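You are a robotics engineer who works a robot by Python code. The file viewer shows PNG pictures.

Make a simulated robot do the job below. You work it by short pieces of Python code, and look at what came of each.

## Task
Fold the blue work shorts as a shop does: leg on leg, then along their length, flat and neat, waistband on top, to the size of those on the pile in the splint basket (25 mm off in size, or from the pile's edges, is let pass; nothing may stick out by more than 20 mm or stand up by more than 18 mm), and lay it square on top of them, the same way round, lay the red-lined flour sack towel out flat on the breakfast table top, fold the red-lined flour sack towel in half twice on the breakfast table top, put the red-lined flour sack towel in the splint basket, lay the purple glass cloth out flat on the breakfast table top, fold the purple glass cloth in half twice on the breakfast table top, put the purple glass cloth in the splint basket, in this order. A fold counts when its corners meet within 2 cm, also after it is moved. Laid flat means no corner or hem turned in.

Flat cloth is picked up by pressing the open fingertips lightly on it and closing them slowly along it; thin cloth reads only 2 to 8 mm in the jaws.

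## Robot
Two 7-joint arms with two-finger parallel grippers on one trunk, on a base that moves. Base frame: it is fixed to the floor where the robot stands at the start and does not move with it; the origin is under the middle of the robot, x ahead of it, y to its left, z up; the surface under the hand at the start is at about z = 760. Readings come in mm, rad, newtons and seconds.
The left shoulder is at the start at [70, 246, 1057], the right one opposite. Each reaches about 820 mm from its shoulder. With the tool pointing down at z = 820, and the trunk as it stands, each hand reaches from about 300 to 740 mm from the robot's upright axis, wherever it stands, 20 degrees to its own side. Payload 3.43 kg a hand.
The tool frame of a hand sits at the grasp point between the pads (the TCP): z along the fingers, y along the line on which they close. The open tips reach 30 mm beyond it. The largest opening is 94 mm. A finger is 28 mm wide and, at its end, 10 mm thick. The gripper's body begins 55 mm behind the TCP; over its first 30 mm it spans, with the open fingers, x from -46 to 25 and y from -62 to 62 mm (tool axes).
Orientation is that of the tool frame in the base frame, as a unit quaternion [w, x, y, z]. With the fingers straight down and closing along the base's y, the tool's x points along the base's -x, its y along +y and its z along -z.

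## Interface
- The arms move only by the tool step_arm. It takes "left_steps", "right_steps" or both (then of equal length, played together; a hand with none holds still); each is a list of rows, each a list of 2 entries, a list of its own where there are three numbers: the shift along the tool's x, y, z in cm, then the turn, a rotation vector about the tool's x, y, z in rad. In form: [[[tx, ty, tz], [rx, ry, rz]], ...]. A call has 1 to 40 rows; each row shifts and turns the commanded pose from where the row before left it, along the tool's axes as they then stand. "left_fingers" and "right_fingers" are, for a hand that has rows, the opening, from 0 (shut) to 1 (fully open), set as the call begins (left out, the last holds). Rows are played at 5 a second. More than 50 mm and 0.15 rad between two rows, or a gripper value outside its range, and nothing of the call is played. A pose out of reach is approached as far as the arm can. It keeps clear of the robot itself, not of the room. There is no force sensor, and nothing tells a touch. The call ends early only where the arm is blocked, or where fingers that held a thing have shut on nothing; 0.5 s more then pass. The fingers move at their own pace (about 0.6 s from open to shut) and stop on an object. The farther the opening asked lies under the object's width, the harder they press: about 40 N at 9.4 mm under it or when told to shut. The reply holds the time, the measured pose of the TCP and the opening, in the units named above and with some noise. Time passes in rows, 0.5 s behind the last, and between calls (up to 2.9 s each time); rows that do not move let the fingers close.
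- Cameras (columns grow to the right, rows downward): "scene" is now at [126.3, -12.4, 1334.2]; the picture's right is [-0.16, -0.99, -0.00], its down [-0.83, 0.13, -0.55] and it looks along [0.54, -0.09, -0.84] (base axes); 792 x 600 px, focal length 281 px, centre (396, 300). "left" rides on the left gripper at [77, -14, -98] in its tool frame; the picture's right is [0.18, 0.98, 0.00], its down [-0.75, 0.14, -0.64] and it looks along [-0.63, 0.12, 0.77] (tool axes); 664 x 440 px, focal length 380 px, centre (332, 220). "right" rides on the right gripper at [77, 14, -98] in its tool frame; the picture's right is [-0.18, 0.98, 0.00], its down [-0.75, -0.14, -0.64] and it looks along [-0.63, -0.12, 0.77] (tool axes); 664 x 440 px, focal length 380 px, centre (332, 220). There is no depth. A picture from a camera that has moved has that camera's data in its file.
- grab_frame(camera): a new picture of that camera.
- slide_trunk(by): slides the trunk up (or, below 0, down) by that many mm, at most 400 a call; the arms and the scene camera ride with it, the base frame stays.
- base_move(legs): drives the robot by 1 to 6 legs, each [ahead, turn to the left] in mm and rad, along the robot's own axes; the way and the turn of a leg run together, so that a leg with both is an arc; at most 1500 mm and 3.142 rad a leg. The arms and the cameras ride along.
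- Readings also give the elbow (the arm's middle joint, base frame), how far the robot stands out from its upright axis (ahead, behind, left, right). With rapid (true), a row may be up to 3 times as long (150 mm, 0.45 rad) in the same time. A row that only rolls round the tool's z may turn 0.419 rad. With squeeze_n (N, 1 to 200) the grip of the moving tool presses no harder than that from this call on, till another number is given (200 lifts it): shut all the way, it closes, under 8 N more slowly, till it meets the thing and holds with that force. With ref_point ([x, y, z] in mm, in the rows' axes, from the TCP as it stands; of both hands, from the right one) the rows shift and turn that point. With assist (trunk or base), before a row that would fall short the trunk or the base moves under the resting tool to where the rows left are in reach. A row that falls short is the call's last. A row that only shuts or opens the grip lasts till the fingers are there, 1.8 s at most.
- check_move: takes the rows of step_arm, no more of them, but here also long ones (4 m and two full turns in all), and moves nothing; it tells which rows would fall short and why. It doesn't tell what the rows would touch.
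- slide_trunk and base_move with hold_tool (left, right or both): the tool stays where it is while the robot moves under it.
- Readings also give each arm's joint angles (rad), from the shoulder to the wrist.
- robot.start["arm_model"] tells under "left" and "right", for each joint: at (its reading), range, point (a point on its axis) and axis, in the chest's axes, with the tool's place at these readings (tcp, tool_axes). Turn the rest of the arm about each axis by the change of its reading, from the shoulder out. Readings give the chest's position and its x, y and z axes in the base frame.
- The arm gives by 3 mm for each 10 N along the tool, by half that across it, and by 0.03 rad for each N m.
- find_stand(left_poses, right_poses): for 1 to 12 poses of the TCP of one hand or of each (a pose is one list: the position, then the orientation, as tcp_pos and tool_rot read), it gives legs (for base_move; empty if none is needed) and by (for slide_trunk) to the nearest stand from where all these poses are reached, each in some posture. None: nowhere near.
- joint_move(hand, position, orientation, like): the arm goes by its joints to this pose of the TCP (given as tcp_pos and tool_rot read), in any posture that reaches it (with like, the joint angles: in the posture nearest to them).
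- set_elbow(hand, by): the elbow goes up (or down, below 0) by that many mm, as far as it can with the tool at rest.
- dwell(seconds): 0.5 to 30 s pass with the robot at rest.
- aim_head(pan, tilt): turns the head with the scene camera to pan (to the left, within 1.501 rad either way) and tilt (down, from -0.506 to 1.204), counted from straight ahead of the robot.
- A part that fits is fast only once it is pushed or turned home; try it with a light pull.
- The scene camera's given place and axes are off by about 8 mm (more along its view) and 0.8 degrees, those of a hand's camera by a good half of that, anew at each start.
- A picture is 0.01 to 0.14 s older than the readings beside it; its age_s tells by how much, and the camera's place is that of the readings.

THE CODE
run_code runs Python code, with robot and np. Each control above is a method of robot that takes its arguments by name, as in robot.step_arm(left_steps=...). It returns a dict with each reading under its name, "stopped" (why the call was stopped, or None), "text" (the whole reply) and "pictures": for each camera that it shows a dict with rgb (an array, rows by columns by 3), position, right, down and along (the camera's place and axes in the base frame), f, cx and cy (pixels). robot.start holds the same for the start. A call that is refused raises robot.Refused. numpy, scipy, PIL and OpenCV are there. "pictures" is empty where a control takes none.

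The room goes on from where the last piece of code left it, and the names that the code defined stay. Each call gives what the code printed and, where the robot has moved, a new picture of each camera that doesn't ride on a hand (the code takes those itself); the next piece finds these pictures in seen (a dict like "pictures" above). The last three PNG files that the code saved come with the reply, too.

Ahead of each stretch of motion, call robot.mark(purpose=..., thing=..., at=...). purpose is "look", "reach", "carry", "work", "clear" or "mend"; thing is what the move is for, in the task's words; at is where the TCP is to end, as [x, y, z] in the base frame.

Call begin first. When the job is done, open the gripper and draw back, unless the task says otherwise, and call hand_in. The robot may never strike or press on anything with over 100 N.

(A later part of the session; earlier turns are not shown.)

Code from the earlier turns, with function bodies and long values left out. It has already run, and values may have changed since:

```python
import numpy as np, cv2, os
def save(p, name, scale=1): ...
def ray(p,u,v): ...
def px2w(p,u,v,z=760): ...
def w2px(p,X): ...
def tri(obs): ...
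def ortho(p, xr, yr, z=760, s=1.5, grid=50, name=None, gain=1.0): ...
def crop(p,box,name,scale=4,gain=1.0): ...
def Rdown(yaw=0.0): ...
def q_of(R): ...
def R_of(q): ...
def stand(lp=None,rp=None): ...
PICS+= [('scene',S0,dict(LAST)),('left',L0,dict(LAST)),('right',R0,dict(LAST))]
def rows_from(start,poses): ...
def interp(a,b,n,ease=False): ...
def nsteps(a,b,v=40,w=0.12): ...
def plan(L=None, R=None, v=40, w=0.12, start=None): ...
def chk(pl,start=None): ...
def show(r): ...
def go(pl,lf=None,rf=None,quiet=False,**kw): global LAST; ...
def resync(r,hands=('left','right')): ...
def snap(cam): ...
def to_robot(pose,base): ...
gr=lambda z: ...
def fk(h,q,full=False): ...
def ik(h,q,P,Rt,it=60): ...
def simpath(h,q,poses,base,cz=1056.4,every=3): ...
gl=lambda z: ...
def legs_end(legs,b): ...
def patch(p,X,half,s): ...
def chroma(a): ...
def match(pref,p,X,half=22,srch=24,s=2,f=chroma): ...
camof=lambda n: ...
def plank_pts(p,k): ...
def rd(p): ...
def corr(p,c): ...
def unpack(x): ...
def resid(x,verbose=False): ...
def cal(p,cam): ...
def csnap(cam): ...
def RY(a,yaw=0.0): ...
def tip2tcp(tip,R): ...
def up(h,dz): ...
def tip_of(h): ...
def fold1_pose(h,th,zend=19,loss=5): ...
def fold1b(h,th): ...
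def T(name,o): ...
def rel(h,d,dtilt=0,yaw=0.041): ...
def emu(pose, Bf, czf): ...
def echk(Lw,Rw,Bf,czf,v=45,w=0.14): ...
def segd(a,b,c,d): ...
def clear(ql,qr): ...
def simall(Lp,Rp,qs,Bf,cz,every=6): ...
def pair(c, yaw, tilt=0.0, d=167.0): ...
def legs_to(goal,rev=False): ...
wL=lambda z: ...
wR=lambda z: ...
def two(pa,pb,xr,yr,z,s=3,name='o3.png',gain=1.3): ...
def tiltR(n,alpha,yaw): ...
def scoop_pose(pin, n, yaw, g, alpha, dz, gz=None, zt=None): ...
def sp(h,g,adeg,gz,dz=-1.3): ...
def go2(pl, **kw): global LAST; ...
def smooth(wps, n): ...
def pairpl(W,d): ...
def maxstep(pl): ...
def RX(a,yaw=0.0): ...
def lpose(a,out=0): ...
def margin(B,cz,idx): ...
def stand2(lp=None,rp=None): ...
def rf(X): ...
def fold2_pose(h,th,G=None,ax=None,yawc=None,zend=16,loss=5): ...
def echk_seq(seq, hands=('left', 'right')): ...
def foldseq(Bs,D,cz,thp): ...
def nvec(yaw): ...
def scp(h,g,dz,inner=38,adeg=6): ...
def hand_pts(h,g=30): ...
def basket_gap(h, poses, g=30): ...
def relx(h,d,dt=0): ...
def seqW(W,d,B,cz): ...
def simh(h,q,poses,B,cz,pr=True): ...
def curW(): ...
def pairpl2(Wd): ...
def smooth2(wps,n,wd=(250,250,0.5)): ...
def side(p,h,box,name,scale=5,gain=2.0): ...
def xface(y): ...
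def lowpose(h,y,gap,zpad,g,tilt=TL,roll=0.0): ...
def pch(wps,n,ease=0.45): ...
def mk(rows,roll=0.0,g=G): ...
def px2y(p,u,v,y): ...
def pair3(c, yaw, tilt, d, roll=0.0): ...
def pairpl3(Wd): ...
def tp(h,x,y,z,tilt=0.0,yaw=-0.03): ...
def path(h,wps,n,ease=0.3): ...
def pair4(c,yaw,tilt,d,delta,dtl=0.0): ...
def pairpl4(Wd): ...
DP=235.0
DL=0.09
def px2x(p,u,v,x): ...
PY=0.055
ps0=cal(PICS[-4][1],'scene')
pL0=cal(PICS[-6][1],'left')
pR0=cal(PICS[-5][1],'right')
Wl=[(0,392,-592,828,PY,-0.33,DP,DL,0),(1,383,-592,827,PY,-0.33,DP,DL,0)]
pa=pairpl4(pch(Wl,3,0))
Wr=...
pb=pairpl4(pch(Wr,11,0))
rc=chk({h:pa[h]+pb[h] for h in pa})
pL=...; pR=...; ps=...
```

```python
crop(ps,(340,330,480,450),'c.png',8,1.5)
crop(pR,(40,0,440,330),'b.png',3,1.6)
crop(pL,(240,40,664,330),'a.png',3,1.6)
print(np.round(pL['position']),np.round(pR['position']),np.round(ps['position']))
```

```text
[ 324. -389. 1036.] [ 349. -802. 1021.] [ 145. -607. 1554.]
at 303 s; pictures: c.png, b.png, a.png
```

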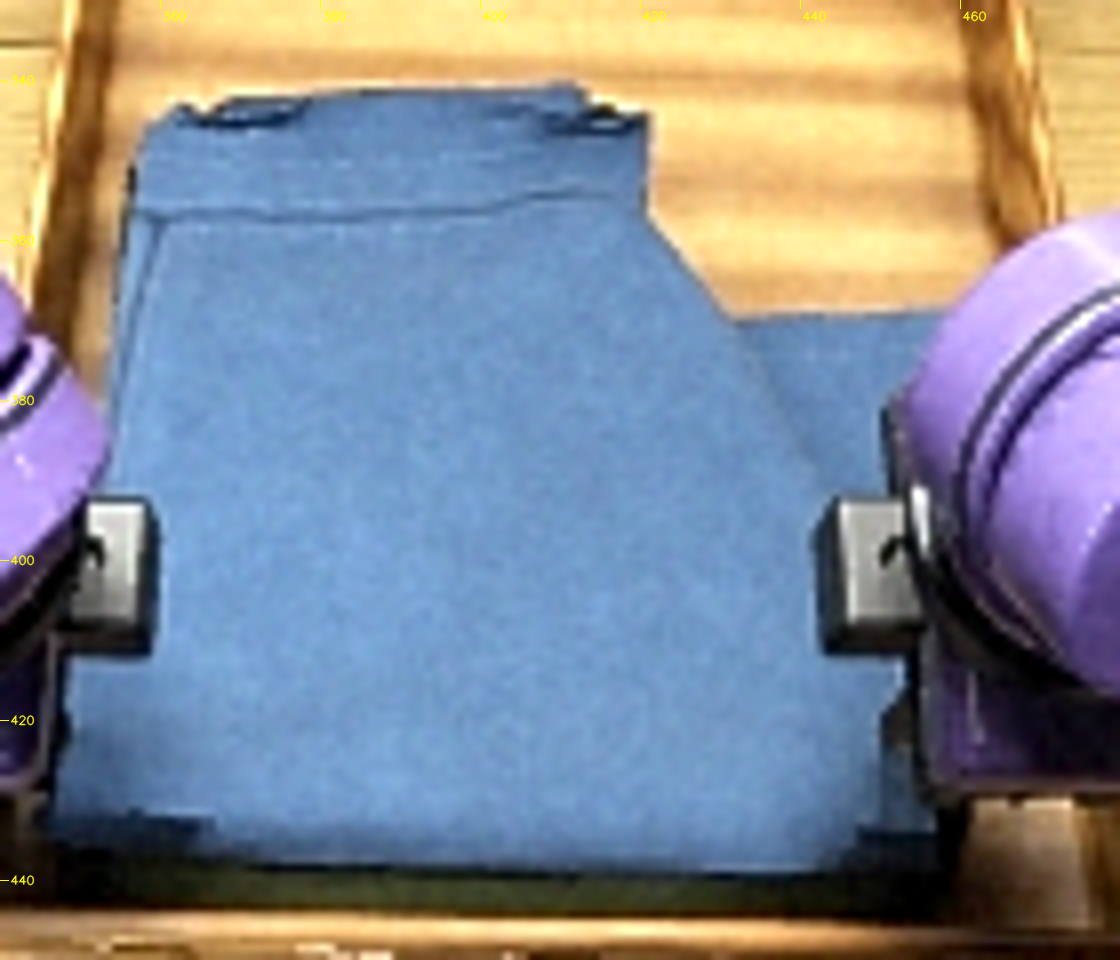

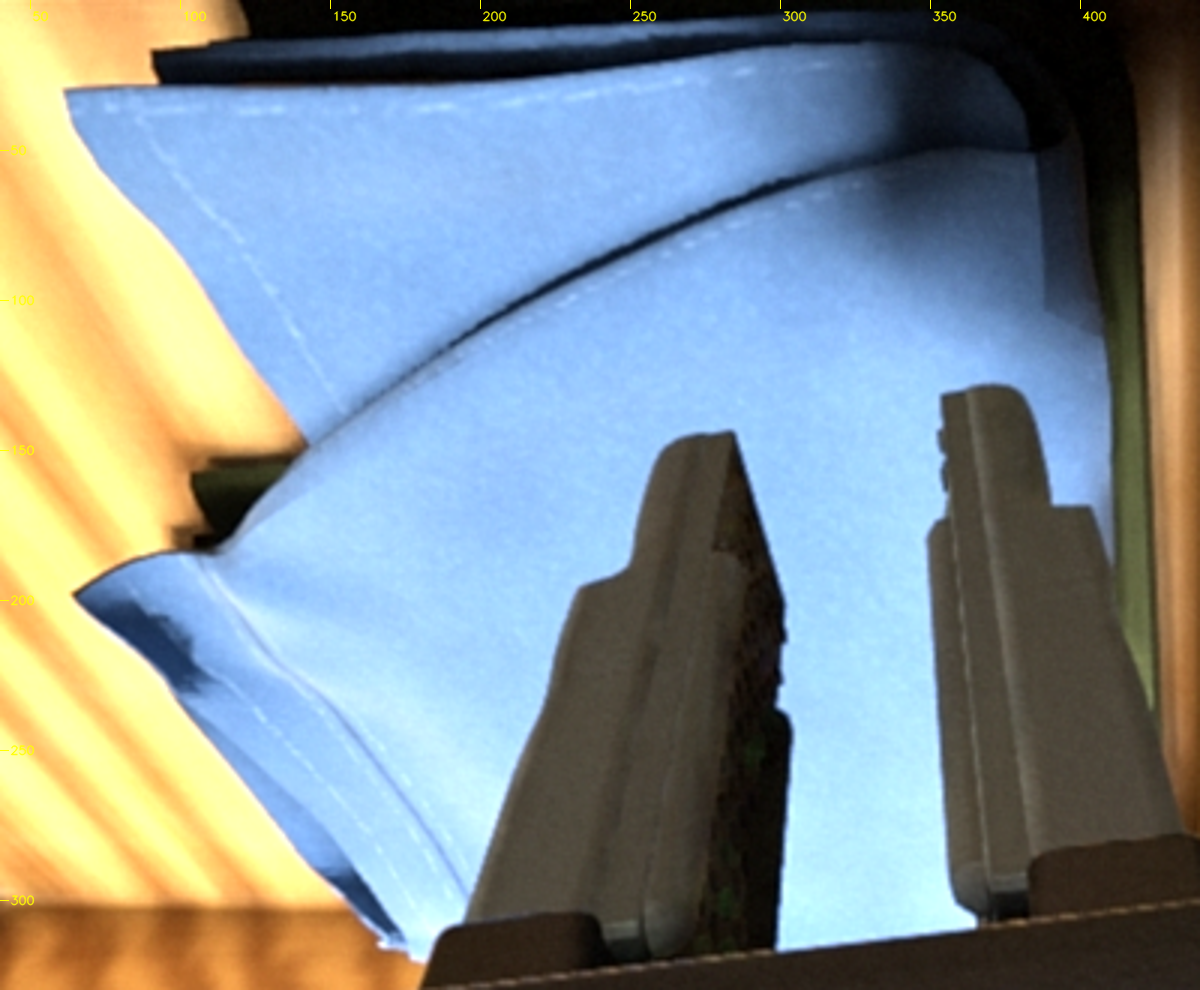

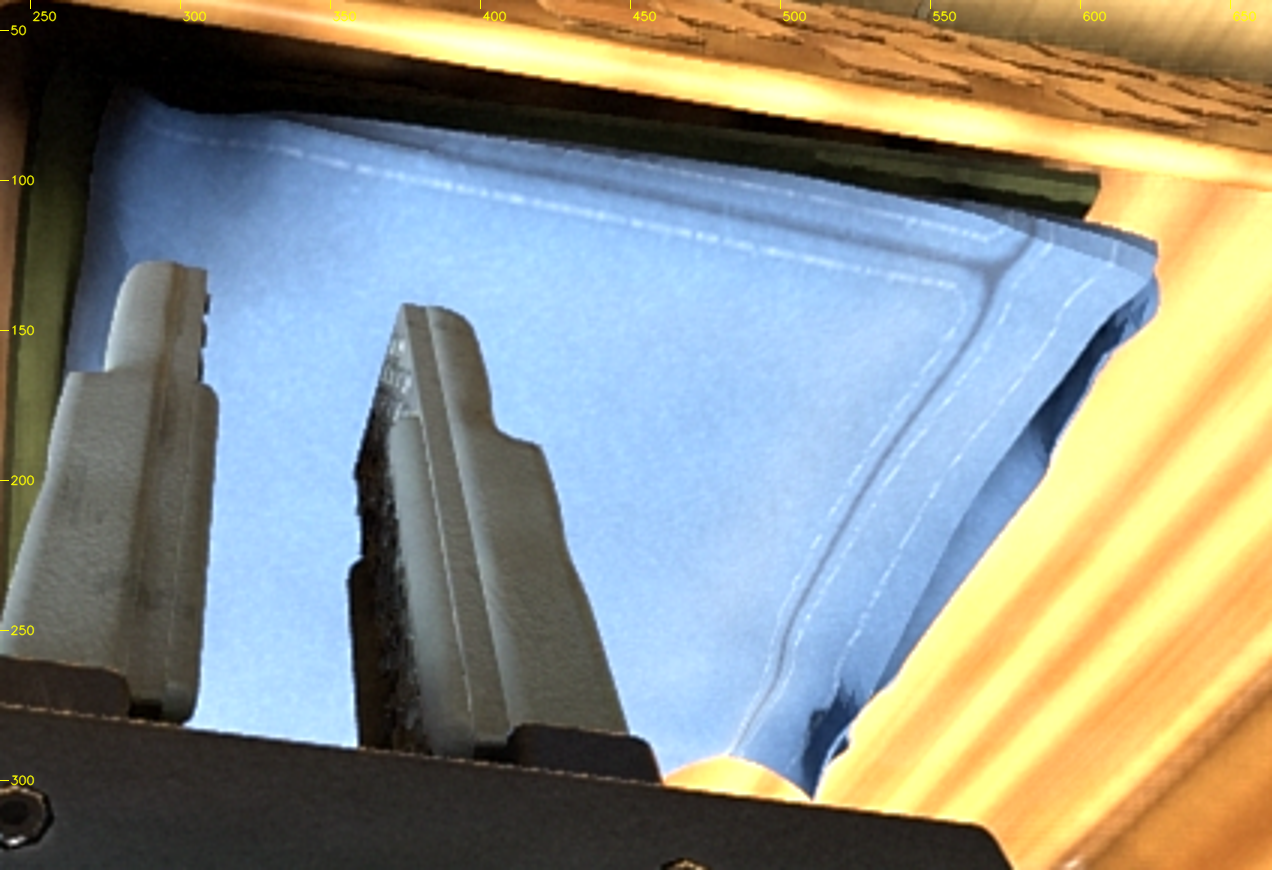

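```python
T('waist top corner',[(pR,64.5,198),(ps,421.3,344.2),(pL,511.5,306)])
T('under corner',[(ps,412.5,340.3),(pL,523,290)])
T('waist seam side',[(pR,110,184),(ps,420.7,355),(pL,484,292)])
T('waist centre front',[(pL,624,130),(ps,358.3,345.7),(pR,177,319)])
T('centre seam cross',[(pL,571,130),(ps,360,357.3)])
T('hem meets side',[(pR,142.5,148.5),(ps,432,370)])
T('fold left end',[(pL,280,69),(ps,346,434)])
T('fold right top',[(pR,385,51),(ps,456.5,434)])
pRp=cal(PICS[-5][1],'right')
print('hem outer on z=810',np.round(px2w(pR,61.5,30,810)),' lower on z=790',np.round(px2w(pR,90,17,790)))
for z in (795,800,805): print(z,'fold silhouette',np.round(px2w(ps,360,437,z)),np.round(px2w(ps,400,438.5,z)),np.round(px2w(ps,440,439.3,z)),'L',np.round(px2w(pL,262,160,z)),np.round(px2w(pL,270,100,z)),'R',np.round(px2w(pR,410,130,z)),np.round(px2w(pR,400,55,z)))
```

```text
waist top corner [ 610.6 -645.   825.2] [0.1 0.2 0.1]
under corner [ 617.  -620.7  825. ] [5.6 5.6]
waist seam side [ 583.8 -644.   807.9] [1.7 0.9 2.2]
waist centre front [ 603.6 -454.3  810.6] [1.5 3.  2. ]
centre seam cross [ 562.5 -463.4  808.4] [0.9 0.9]
hem meets side [ 533.8 -677.4  810.8] [0.5 0.5]
fold left end [ 346.3 -461.   808. ] [0.5 0.5]
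fold right top [ 360.3 -733.7  822.6] [0.6 0.6]
hem outer on z=810 [ 545. -757.  810.]  lower on z=790 [ 539. -758.  790.]
795 fold silhouette [ 346. -495.  795.] [ 349. -596.  795.] [ 354. -696.  795.] L [ 344. -530.  795.] [ 344. -485.  795.] R [ 347. -673.  795.] [ 353. -722.  795.]
800 fold silhouette [ 344. -496.  800.] [ 348. -596.  800.] [ 352. -696.  800.] L [ 344. -527.  800.] [ 343. -483.  800.] R [ 347. -676.  800.] [ 353. -723.  800.]
805 fold silhouette [ 343. -497.  805.] [ 346. -596.  805.] [ 351. -695.  805.] L [ 343. -524.  805.] [ 343. -481.  805.] R [ 347. -679.  805.] [ 353. -725.  805.]
at 303 s; pictures: none, as the robot has not moved
```

```python
tl=tip_of('left'); tr=tip_of('right'); print(tl,tr)
Lw=[(0,*tl,-0.15,PY),(5,366,-488,850,-0.05,PY),(10,364,-490,815,0.0,PY),(14,364,-490,802,0.0,PY)]
Rw=[(0,*tr,-0.15,PY),(5,520,-655,872,-0.08,PY),(8,588,-634,842,0.0,PY),(11,599,-632,815,0.0,PY),(14,604,-632,799,0.0,PY)]
pl={'left':path('left',Lw,18,0.3),'right':path('right',Rw,18,0.3)}; print(maxstep(pl)); rc=chk(pl)
for h in pl: print(h,basket_gap(h,pl[h],0))
if 'every row' in rc['text']:
    robot.mark(purpose='work',thing='folded blue work shorts (press flat, square on the pile)',at=[592,-632,825])
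    r=go2(pl,lf=0.0,rf=0.0,squeeze_n=20)
    pL=csnap('left'); pR=csnap('right'); save(pL,'a.png',1.5); save(pR,'b.png',1.5)
```

```text
[ 364.99103493 -464.69279514  905.        ] [ 379.00896507 -719.30720486  905.        ]
{'left': (np.float64(9.4), np.float64(0.033)), 'right': (np.float64(28.3), np.float64(0.031))}
every row is in reach
left (np.float64(23.0), np.float64(802.0))
right (np.float64(84.4), np.float64(799.0))
t 307.2 stopped None base [13.7, -608.6, 0.064] chest z 1251
 left [ 363.3 -490.7  836.5] err [-0.7 -0.7  4.5] rot err 0.006 w 0.0 j [0.91 0.68 1.56 1.98 0.41 1.67 2.41] elbow [250.0, -184.0, 1101.0]
 right [ 602.9 -632.5  832.6] err [-1.1 -0.5  3.6] rot err 0.005 w 0.0 j [ 1.41  0.08  1.    0.87 -0.97 -1.2  -0.47] elbow [387.0, -827.0, 1189.0]
at 307 s; pictures: scene, a.png, b.png
```

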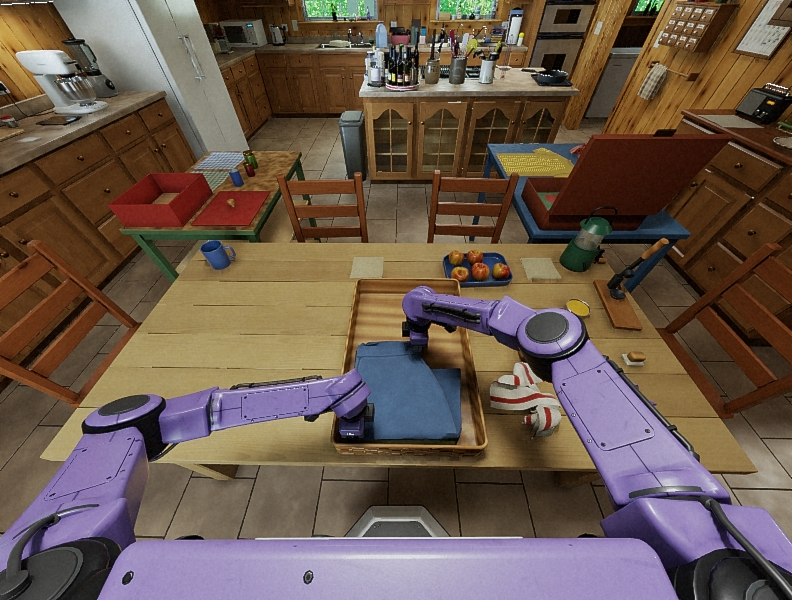

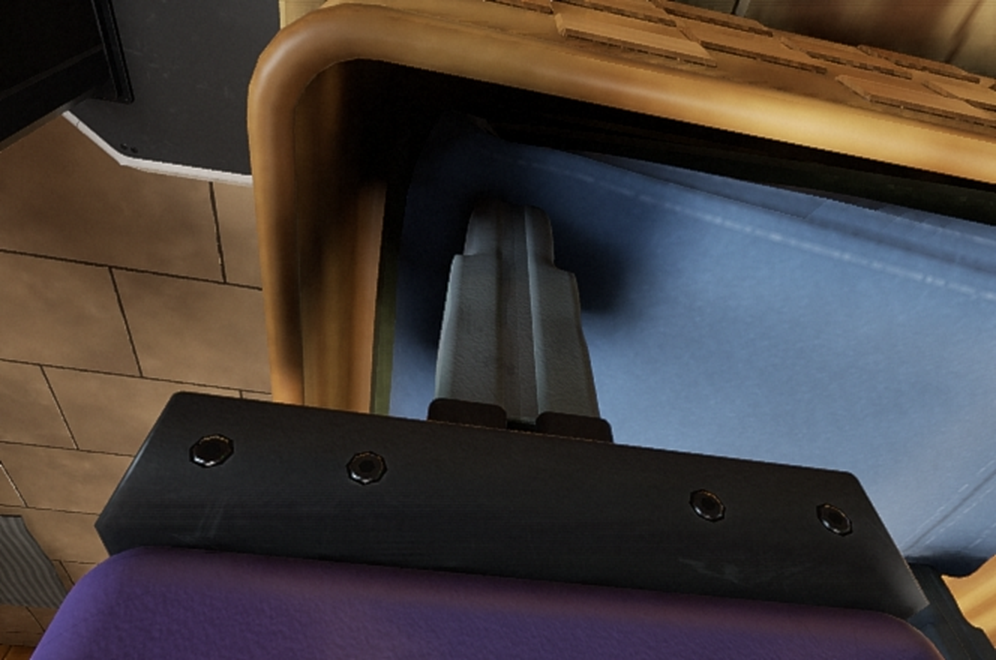

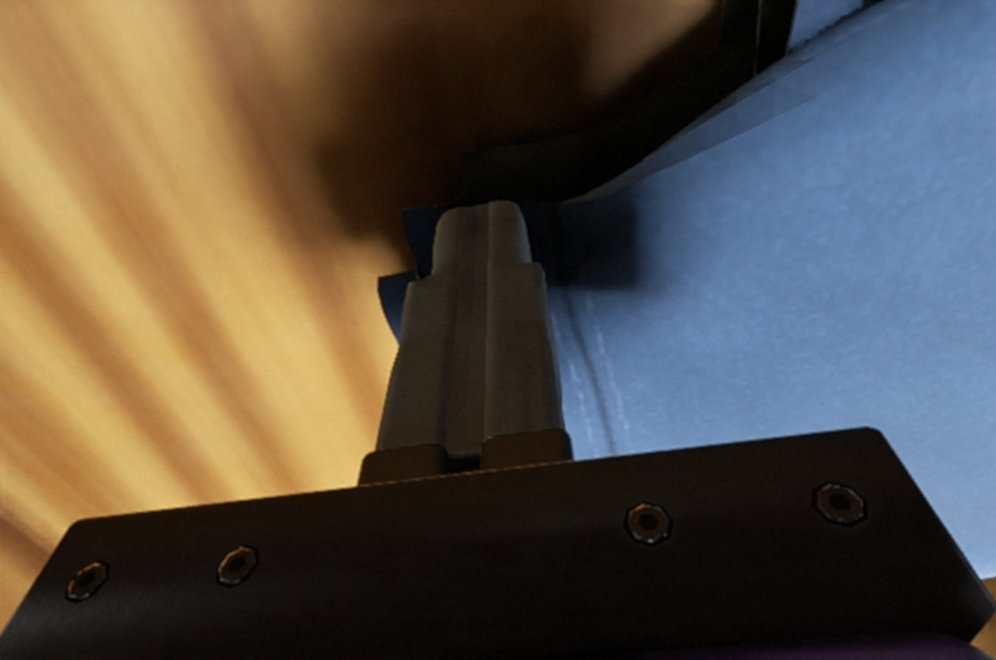

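```python
Lw=[(0,364,-490,802,0.0,PY),(2,364,-490,804.8,0.0,PY),(8,353,-490.5,804.8,0.0,PY)]
Rw=[(0,604,-632,799,0.0,PY),(2,604,-632,800.8,0.0,PY),(8,591,-632,800.8,0.0,PY)]
pl={'left':path('left',Lw,8,0),'right':path('right',Rw,8,0)}
print(basket_gap('left',pl['left'],0))
r=go2(pl)
pL=csnap('left'); pR=csnap('right'); ps=csnap('scene'); save(pL,'a.png',1.5); save(pR,'b.png',1.5)
ortho(ps,(280,760),(-850,-380),z=805,s=2.2,grid=50,name='c.png',gain=1.4)
```

```text
(np.float64(12.0), np.float64(803.8))
t 309.3 stopped None base [13.8, -608.5, 0.064] chest z 1251
 left [ 354.5 -491.   836.9] err [ 1.5 -0.5  2.1] rot err 0.006 w 0.0 j [0.9  0.7  1.55 2.01 0.39 1.68 2.43] elbow [248.0, -181.0, 1101.0]
 right [ 592.6 -632.3  833. ] err [ 1.6 -0.3  2.2] rot err 0.008 w 0.0 j [ 1.44  0.11  0.97  0.98 -1.   -1.17 -0.41] elbow [390.0, -837.0, 1198.0]
at 310 s; pictures: scene, a.png, b.png, c.png
```

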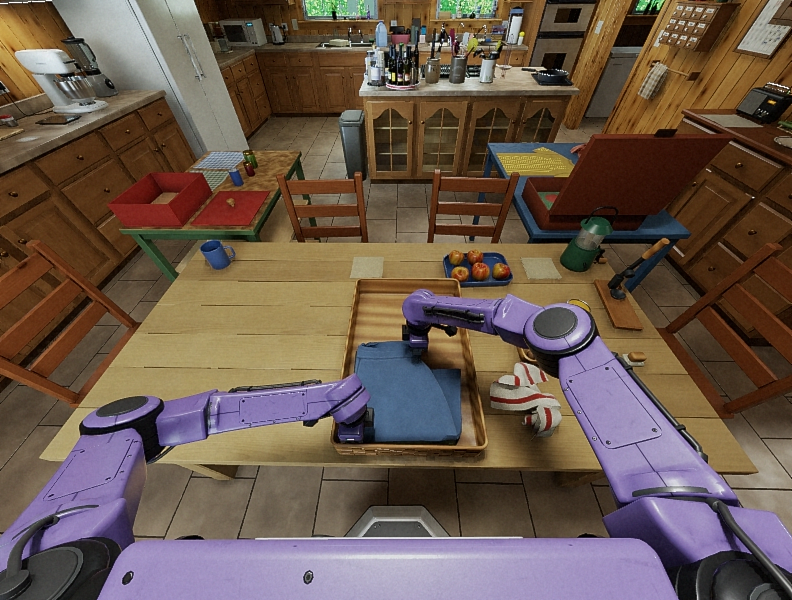

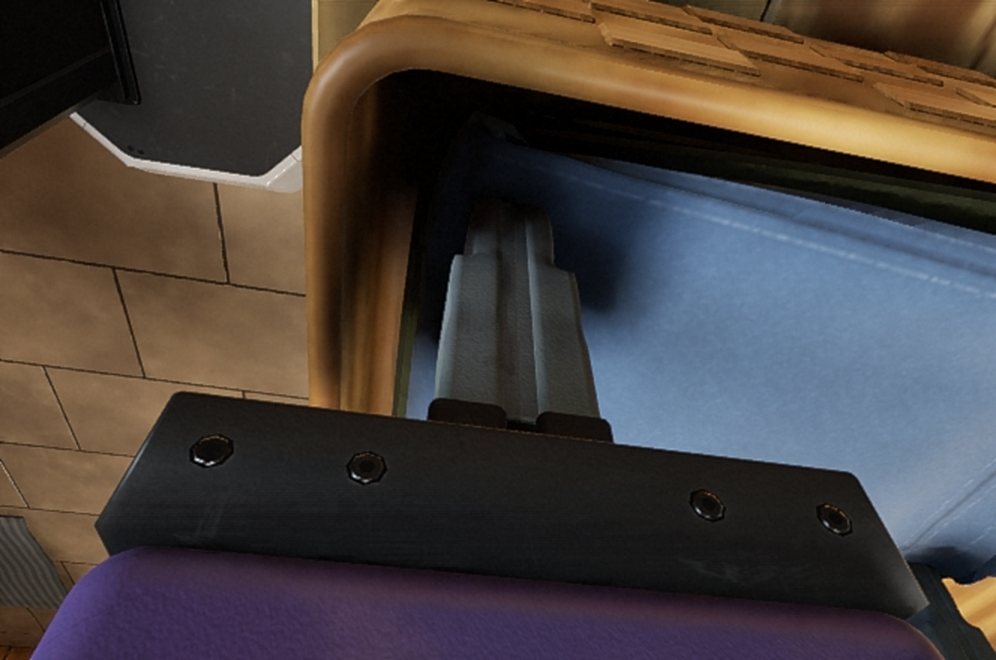

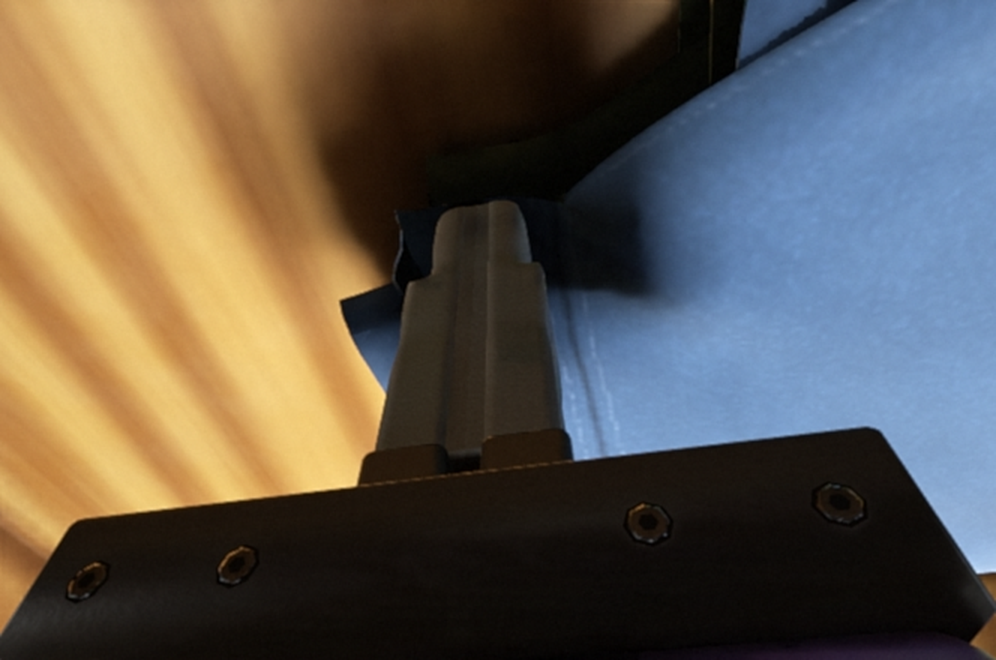

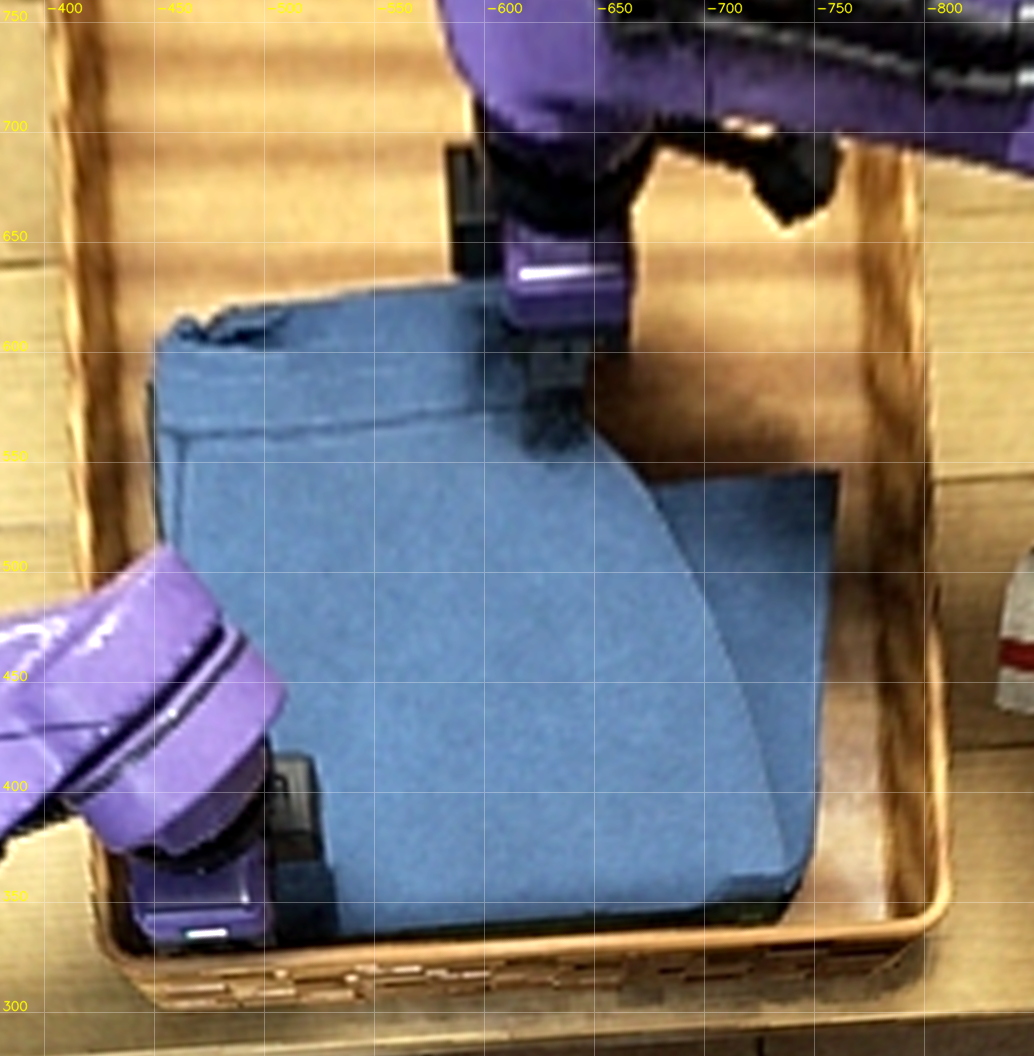

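```python
print(np.round(px2w(pR,227,201,801)),np.round(px2w(pR,264,141,803)))
Lw=[(0,353,-490.5,804.8,0.0,PY),(2,354,-490.5,815,0.0,PY),(9,385,-500,872,-0.1,PY)]
Rw=[(0,591,-632,800.8,0.0,PY),(2,592,-632,812,0.0,PY),(9,618,-640,872,-0.1,PY)]
pl={'left':path('left',Lw,9,0.2),'right':path('right',Rw,9,0.2)}; rc=chk(pl)
r=go2(pl)
pL=csnap('left'); pR=csnap('right'); ps=csnap('scene'); save(pL,'a.png',1.5); save(pR,'b.png',1.5)
crop(ps,(340,330,480,450),'c.png',8,1.5)
```

```text
[ 636. -621.  801.] [ 614. -647.  803.]
every row is in reach
t 312.0 stopped None base [13.8, -608.6, 0.064] chest z 1250
 left [ 382.1 -500.9  902.2] err [ 0.1 -0.7  0.3] rot err 0.004 w 0.0 j [1.02 0.68 1.61 2.1  0.38 1.82 2.41] elbow [266.0, -182.0, 1124.0]
 right [ 614.9 -640.5  902.5] err [-0.1 -0.3  0.6] rot err 0.003 w 0.0 j [ 1.61  0.21  0.99  1.15 -1.04 -1.18 -0.33] elbow [394.0, -863.0, 1245.0]
at 312 s; pictures: scene, a.png, b.png, c.png
```

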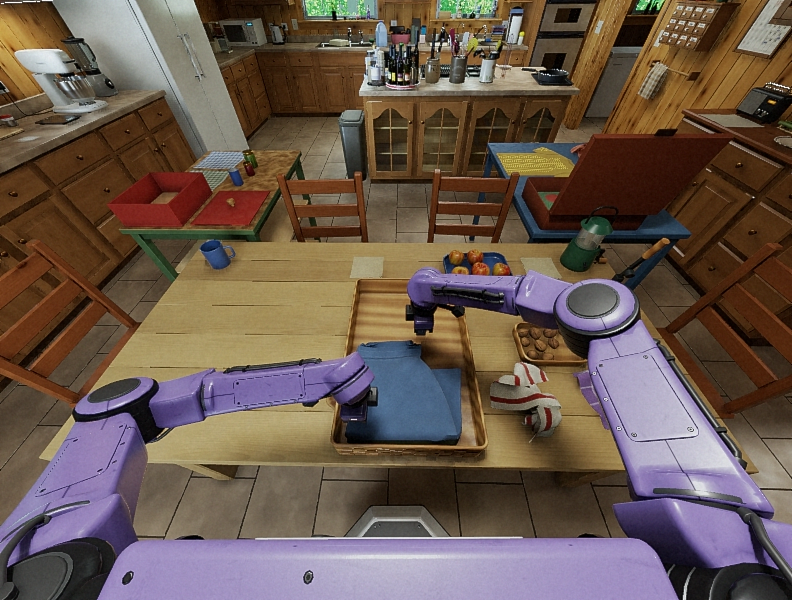

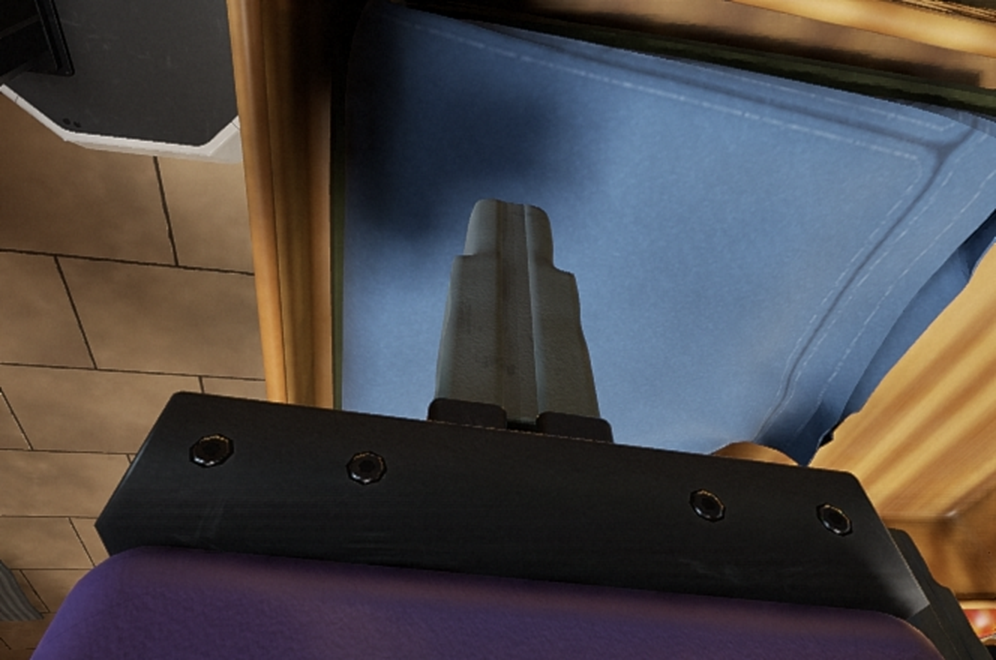

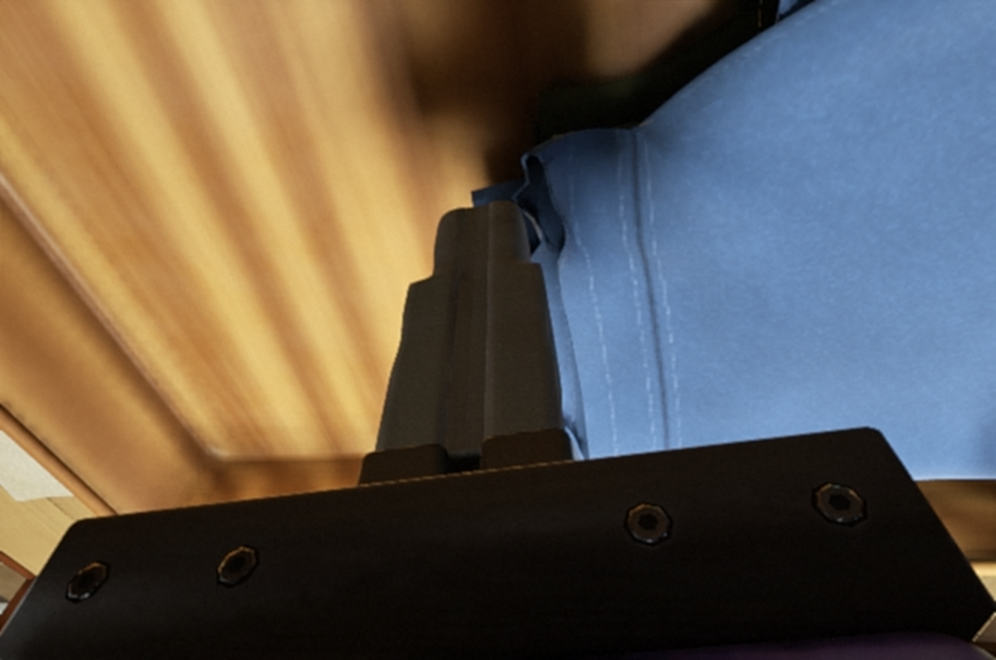

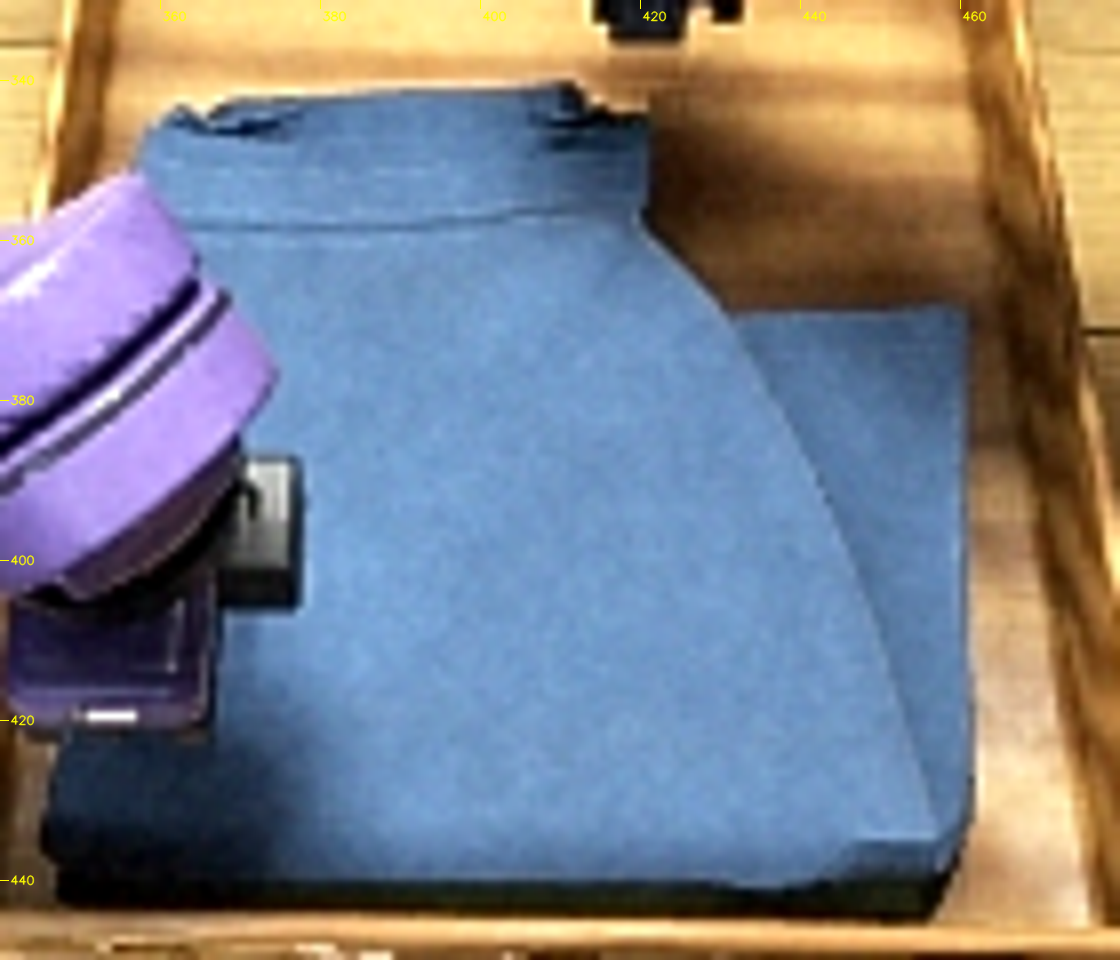

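```python
T('waist top corner',[(pR,350,103),(ps,421,344.5)])
T('under corner',[(pR,315,128),(ps,412,340.2)])
T('waist seam side',[(pR,424,85),(ps,420.2,357)])
T('front edge peak',[(pR,376,160),(ps,410,346),(pL,548,277)])
T('side meets hem?',[(pR,517,14),(ps,432,369.3)])
crop(pR,(280,0,560,200),'b.png',4,1.8)
```

```text
waist top corner [ 612.2 -644.1  820.7] [0.3 0.3]
under corner [ 638.5 -618.4  797.1] [2.8 2.8]
waist seam side [ 577.2 -643.3  805.7] [0.2 0.2]
front edge peak [ 603.5 -609.9  815.3] [1.8 3.9 3.2]
side meets hem? [ 538.9 -674.7  808.7] [3.2 3.2]
at 312 s; pictures: b.png
```

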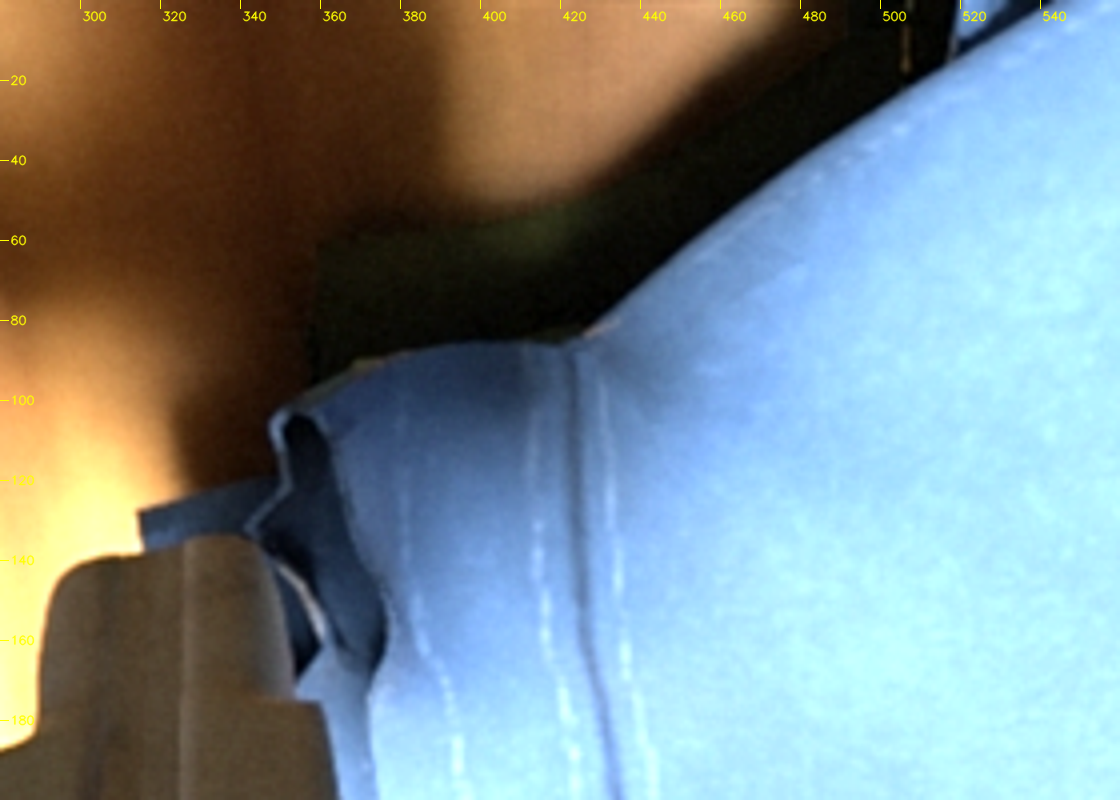

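```python
tl=tip_of('left'); tr=tip_of('right')
Lw=[(0,*tl,-0.1,PY),(6,540,-560,862,-0.15,PY),(10,596,-594,832,-0.15,PY),(13,599,-596,808,-0.15,PY),(15,599,-596,802,-0.15,PY)]
Rw=[(0,*tr,-0.1,PY),(5,500,-735,875,-0.05,PY),(10,410,-700,838,0.0,PY),(13,402,-696,812,0.0,PY),(15,402,-696,804.5,0.0,PY)]
pl={'left':path('left',Lw,18,0.3),'right':path('right',Rw,18,0.3)}; print(maxstep(pl))
Ld=path('left',[(0,599,-596,802,-0.15,PY),(1,584,-596.8,802,-0.15,PY)],7,0); Rd=path('right',[(0,402,-696,804.5,0,PY),(1,388,-696.8,804.5,0,PY)],7,0)
rc=chk({'left':pl['left']+Ld,'right':pl['right']+Rd})
for h in pl: print(h,basket_gap(h,pl[h],0))
if 'every row' in rc['text']:
    robot.mark(purpose='work',thing='folded blue work shorts (square on the pile)',at=[580,-597,832])
    r=go2(pl)
    pL=csnap('left'); pR=csnap('right'); save(pL,'a.png',1.5); save(pR,'b.png',1.5)
```

```text
{'left': (np.float64(23.4), np.float64(0.009)), 'right': (np.float64(26.3), np.float64(0.013))}
every row is in reach
left (np.float64(63.4), np.float64(800.8))
right (np.float64(51.0), np.float64(804.5))
t 315.9 stopped None base [13.7, -608.6, 0.064] chest z 1251
 left [ 594.1 -596.9  835.3] err [-0.4 -0.7  3.6] rot err 0.002 w 0.0 j [ 1.06 -0.05  1.71  0.8   0.54  1.47  2.04] elbow [325.0, -383.1, 1114.0]
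 right [ 402.  -696.2  836.8] err [ 0.  -0.2  2.3] rot err 0.005 w 0.0 j [ 1.68  0.46  0.76  1.94 -1.54 -0.96  0.23] elbow [380.0, -939.0, 1258.0]
at 317 s; pictures: scene, a.png, b.png
```

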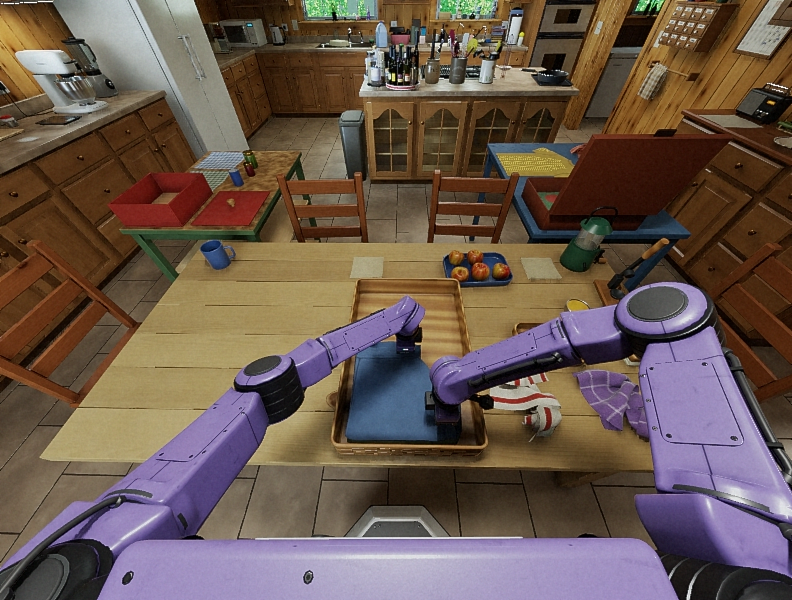

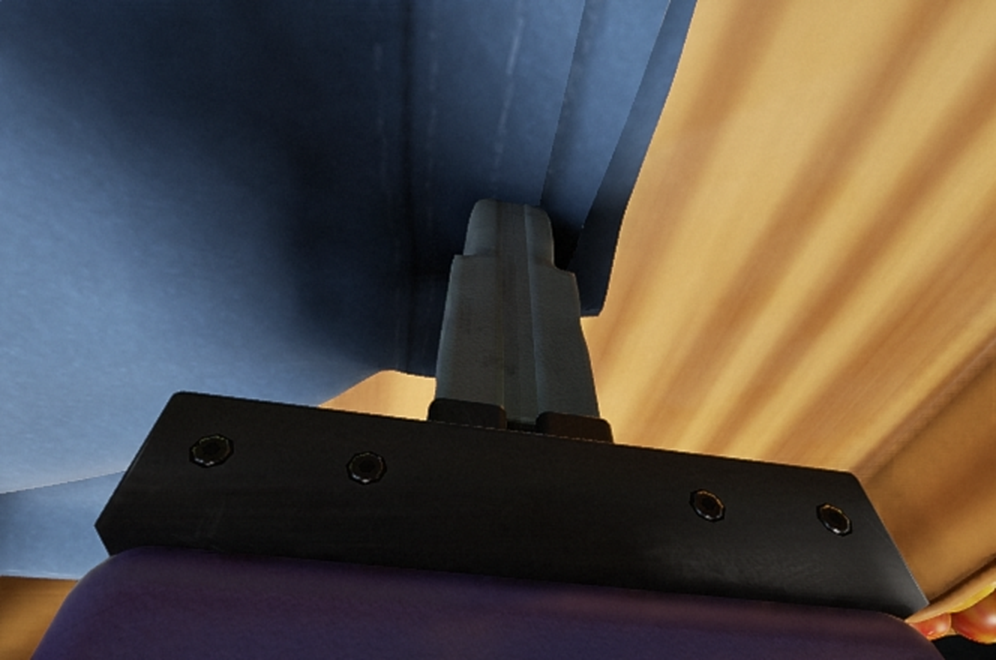

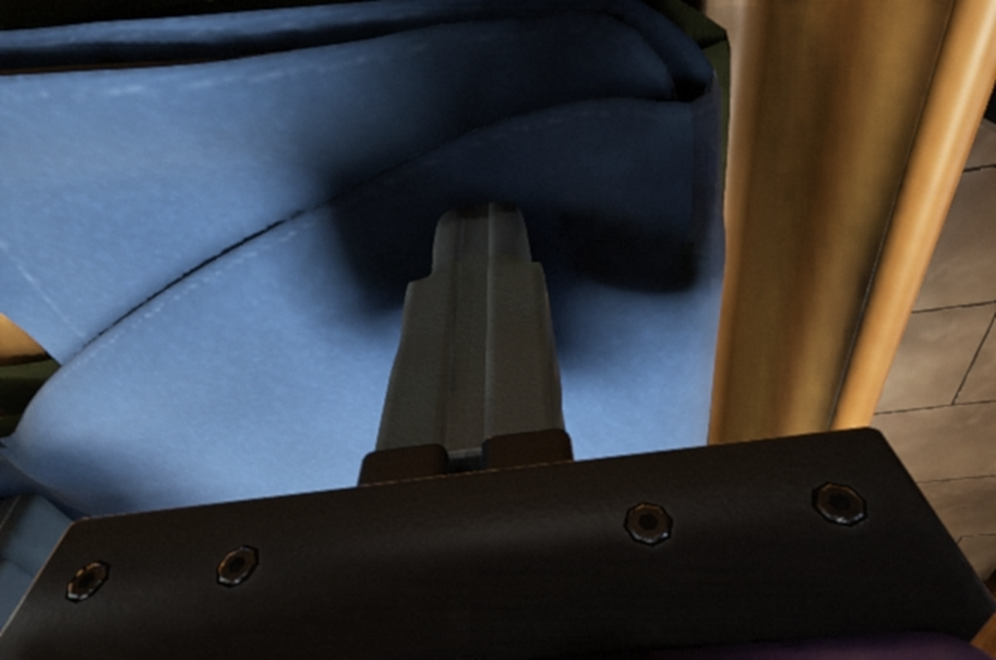

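```python
Ld=path('left',[(0,599,-596,802,-0.15,PY),(1,597,-596,803.3,-0.15,PY),(7,583,-596.8,803.3,-0.15,PY)],7,0); Rd=path('right',[(0,402,-696,804.5,0,PY),(1,400,-696,805,0,PY),(7,388,-696.8,805,0,PY)],7,0)
pLa=pL
r=go2({'left':Ld,'right':Rd})
pL=csnap('left'); pR=csnap('right'); ps=csnap('scene'); save(pL,'a.png',1.5); save(pR,'b.png',1.5)
ortho(ps,(280,760),(-850,-380),z=805,s=2.2,grid=50,name='c.png',gain=1.4)
print(np.round(px2w(pLa,400,210,800)))
```

```text
t 320.9 stopped None base [13.7, -608.6, 0.064] chest z 1250
 left [ 579.1 -597.9  835.1] err [ 0.6 -0.9  2.1] rot err 0.003 w 0.0 j [1.05 0.01 1.69 0.93 0.52 1.5  2.1 ] elbow [324.0, -366.0, 1109.0]
 right [ 390.  -696.7  836.8] err [2.  0.1 1.8] rot err 0.009 w 0.0 j [ 1.69  0.46  0.74  1.99 -1.59 -0.96  0.29] elbow [380.0, -939.0, 1260.0]
[ 638. -619.  800.]
at 322 s; pictures: scene, a.png, b.png, c.png
```

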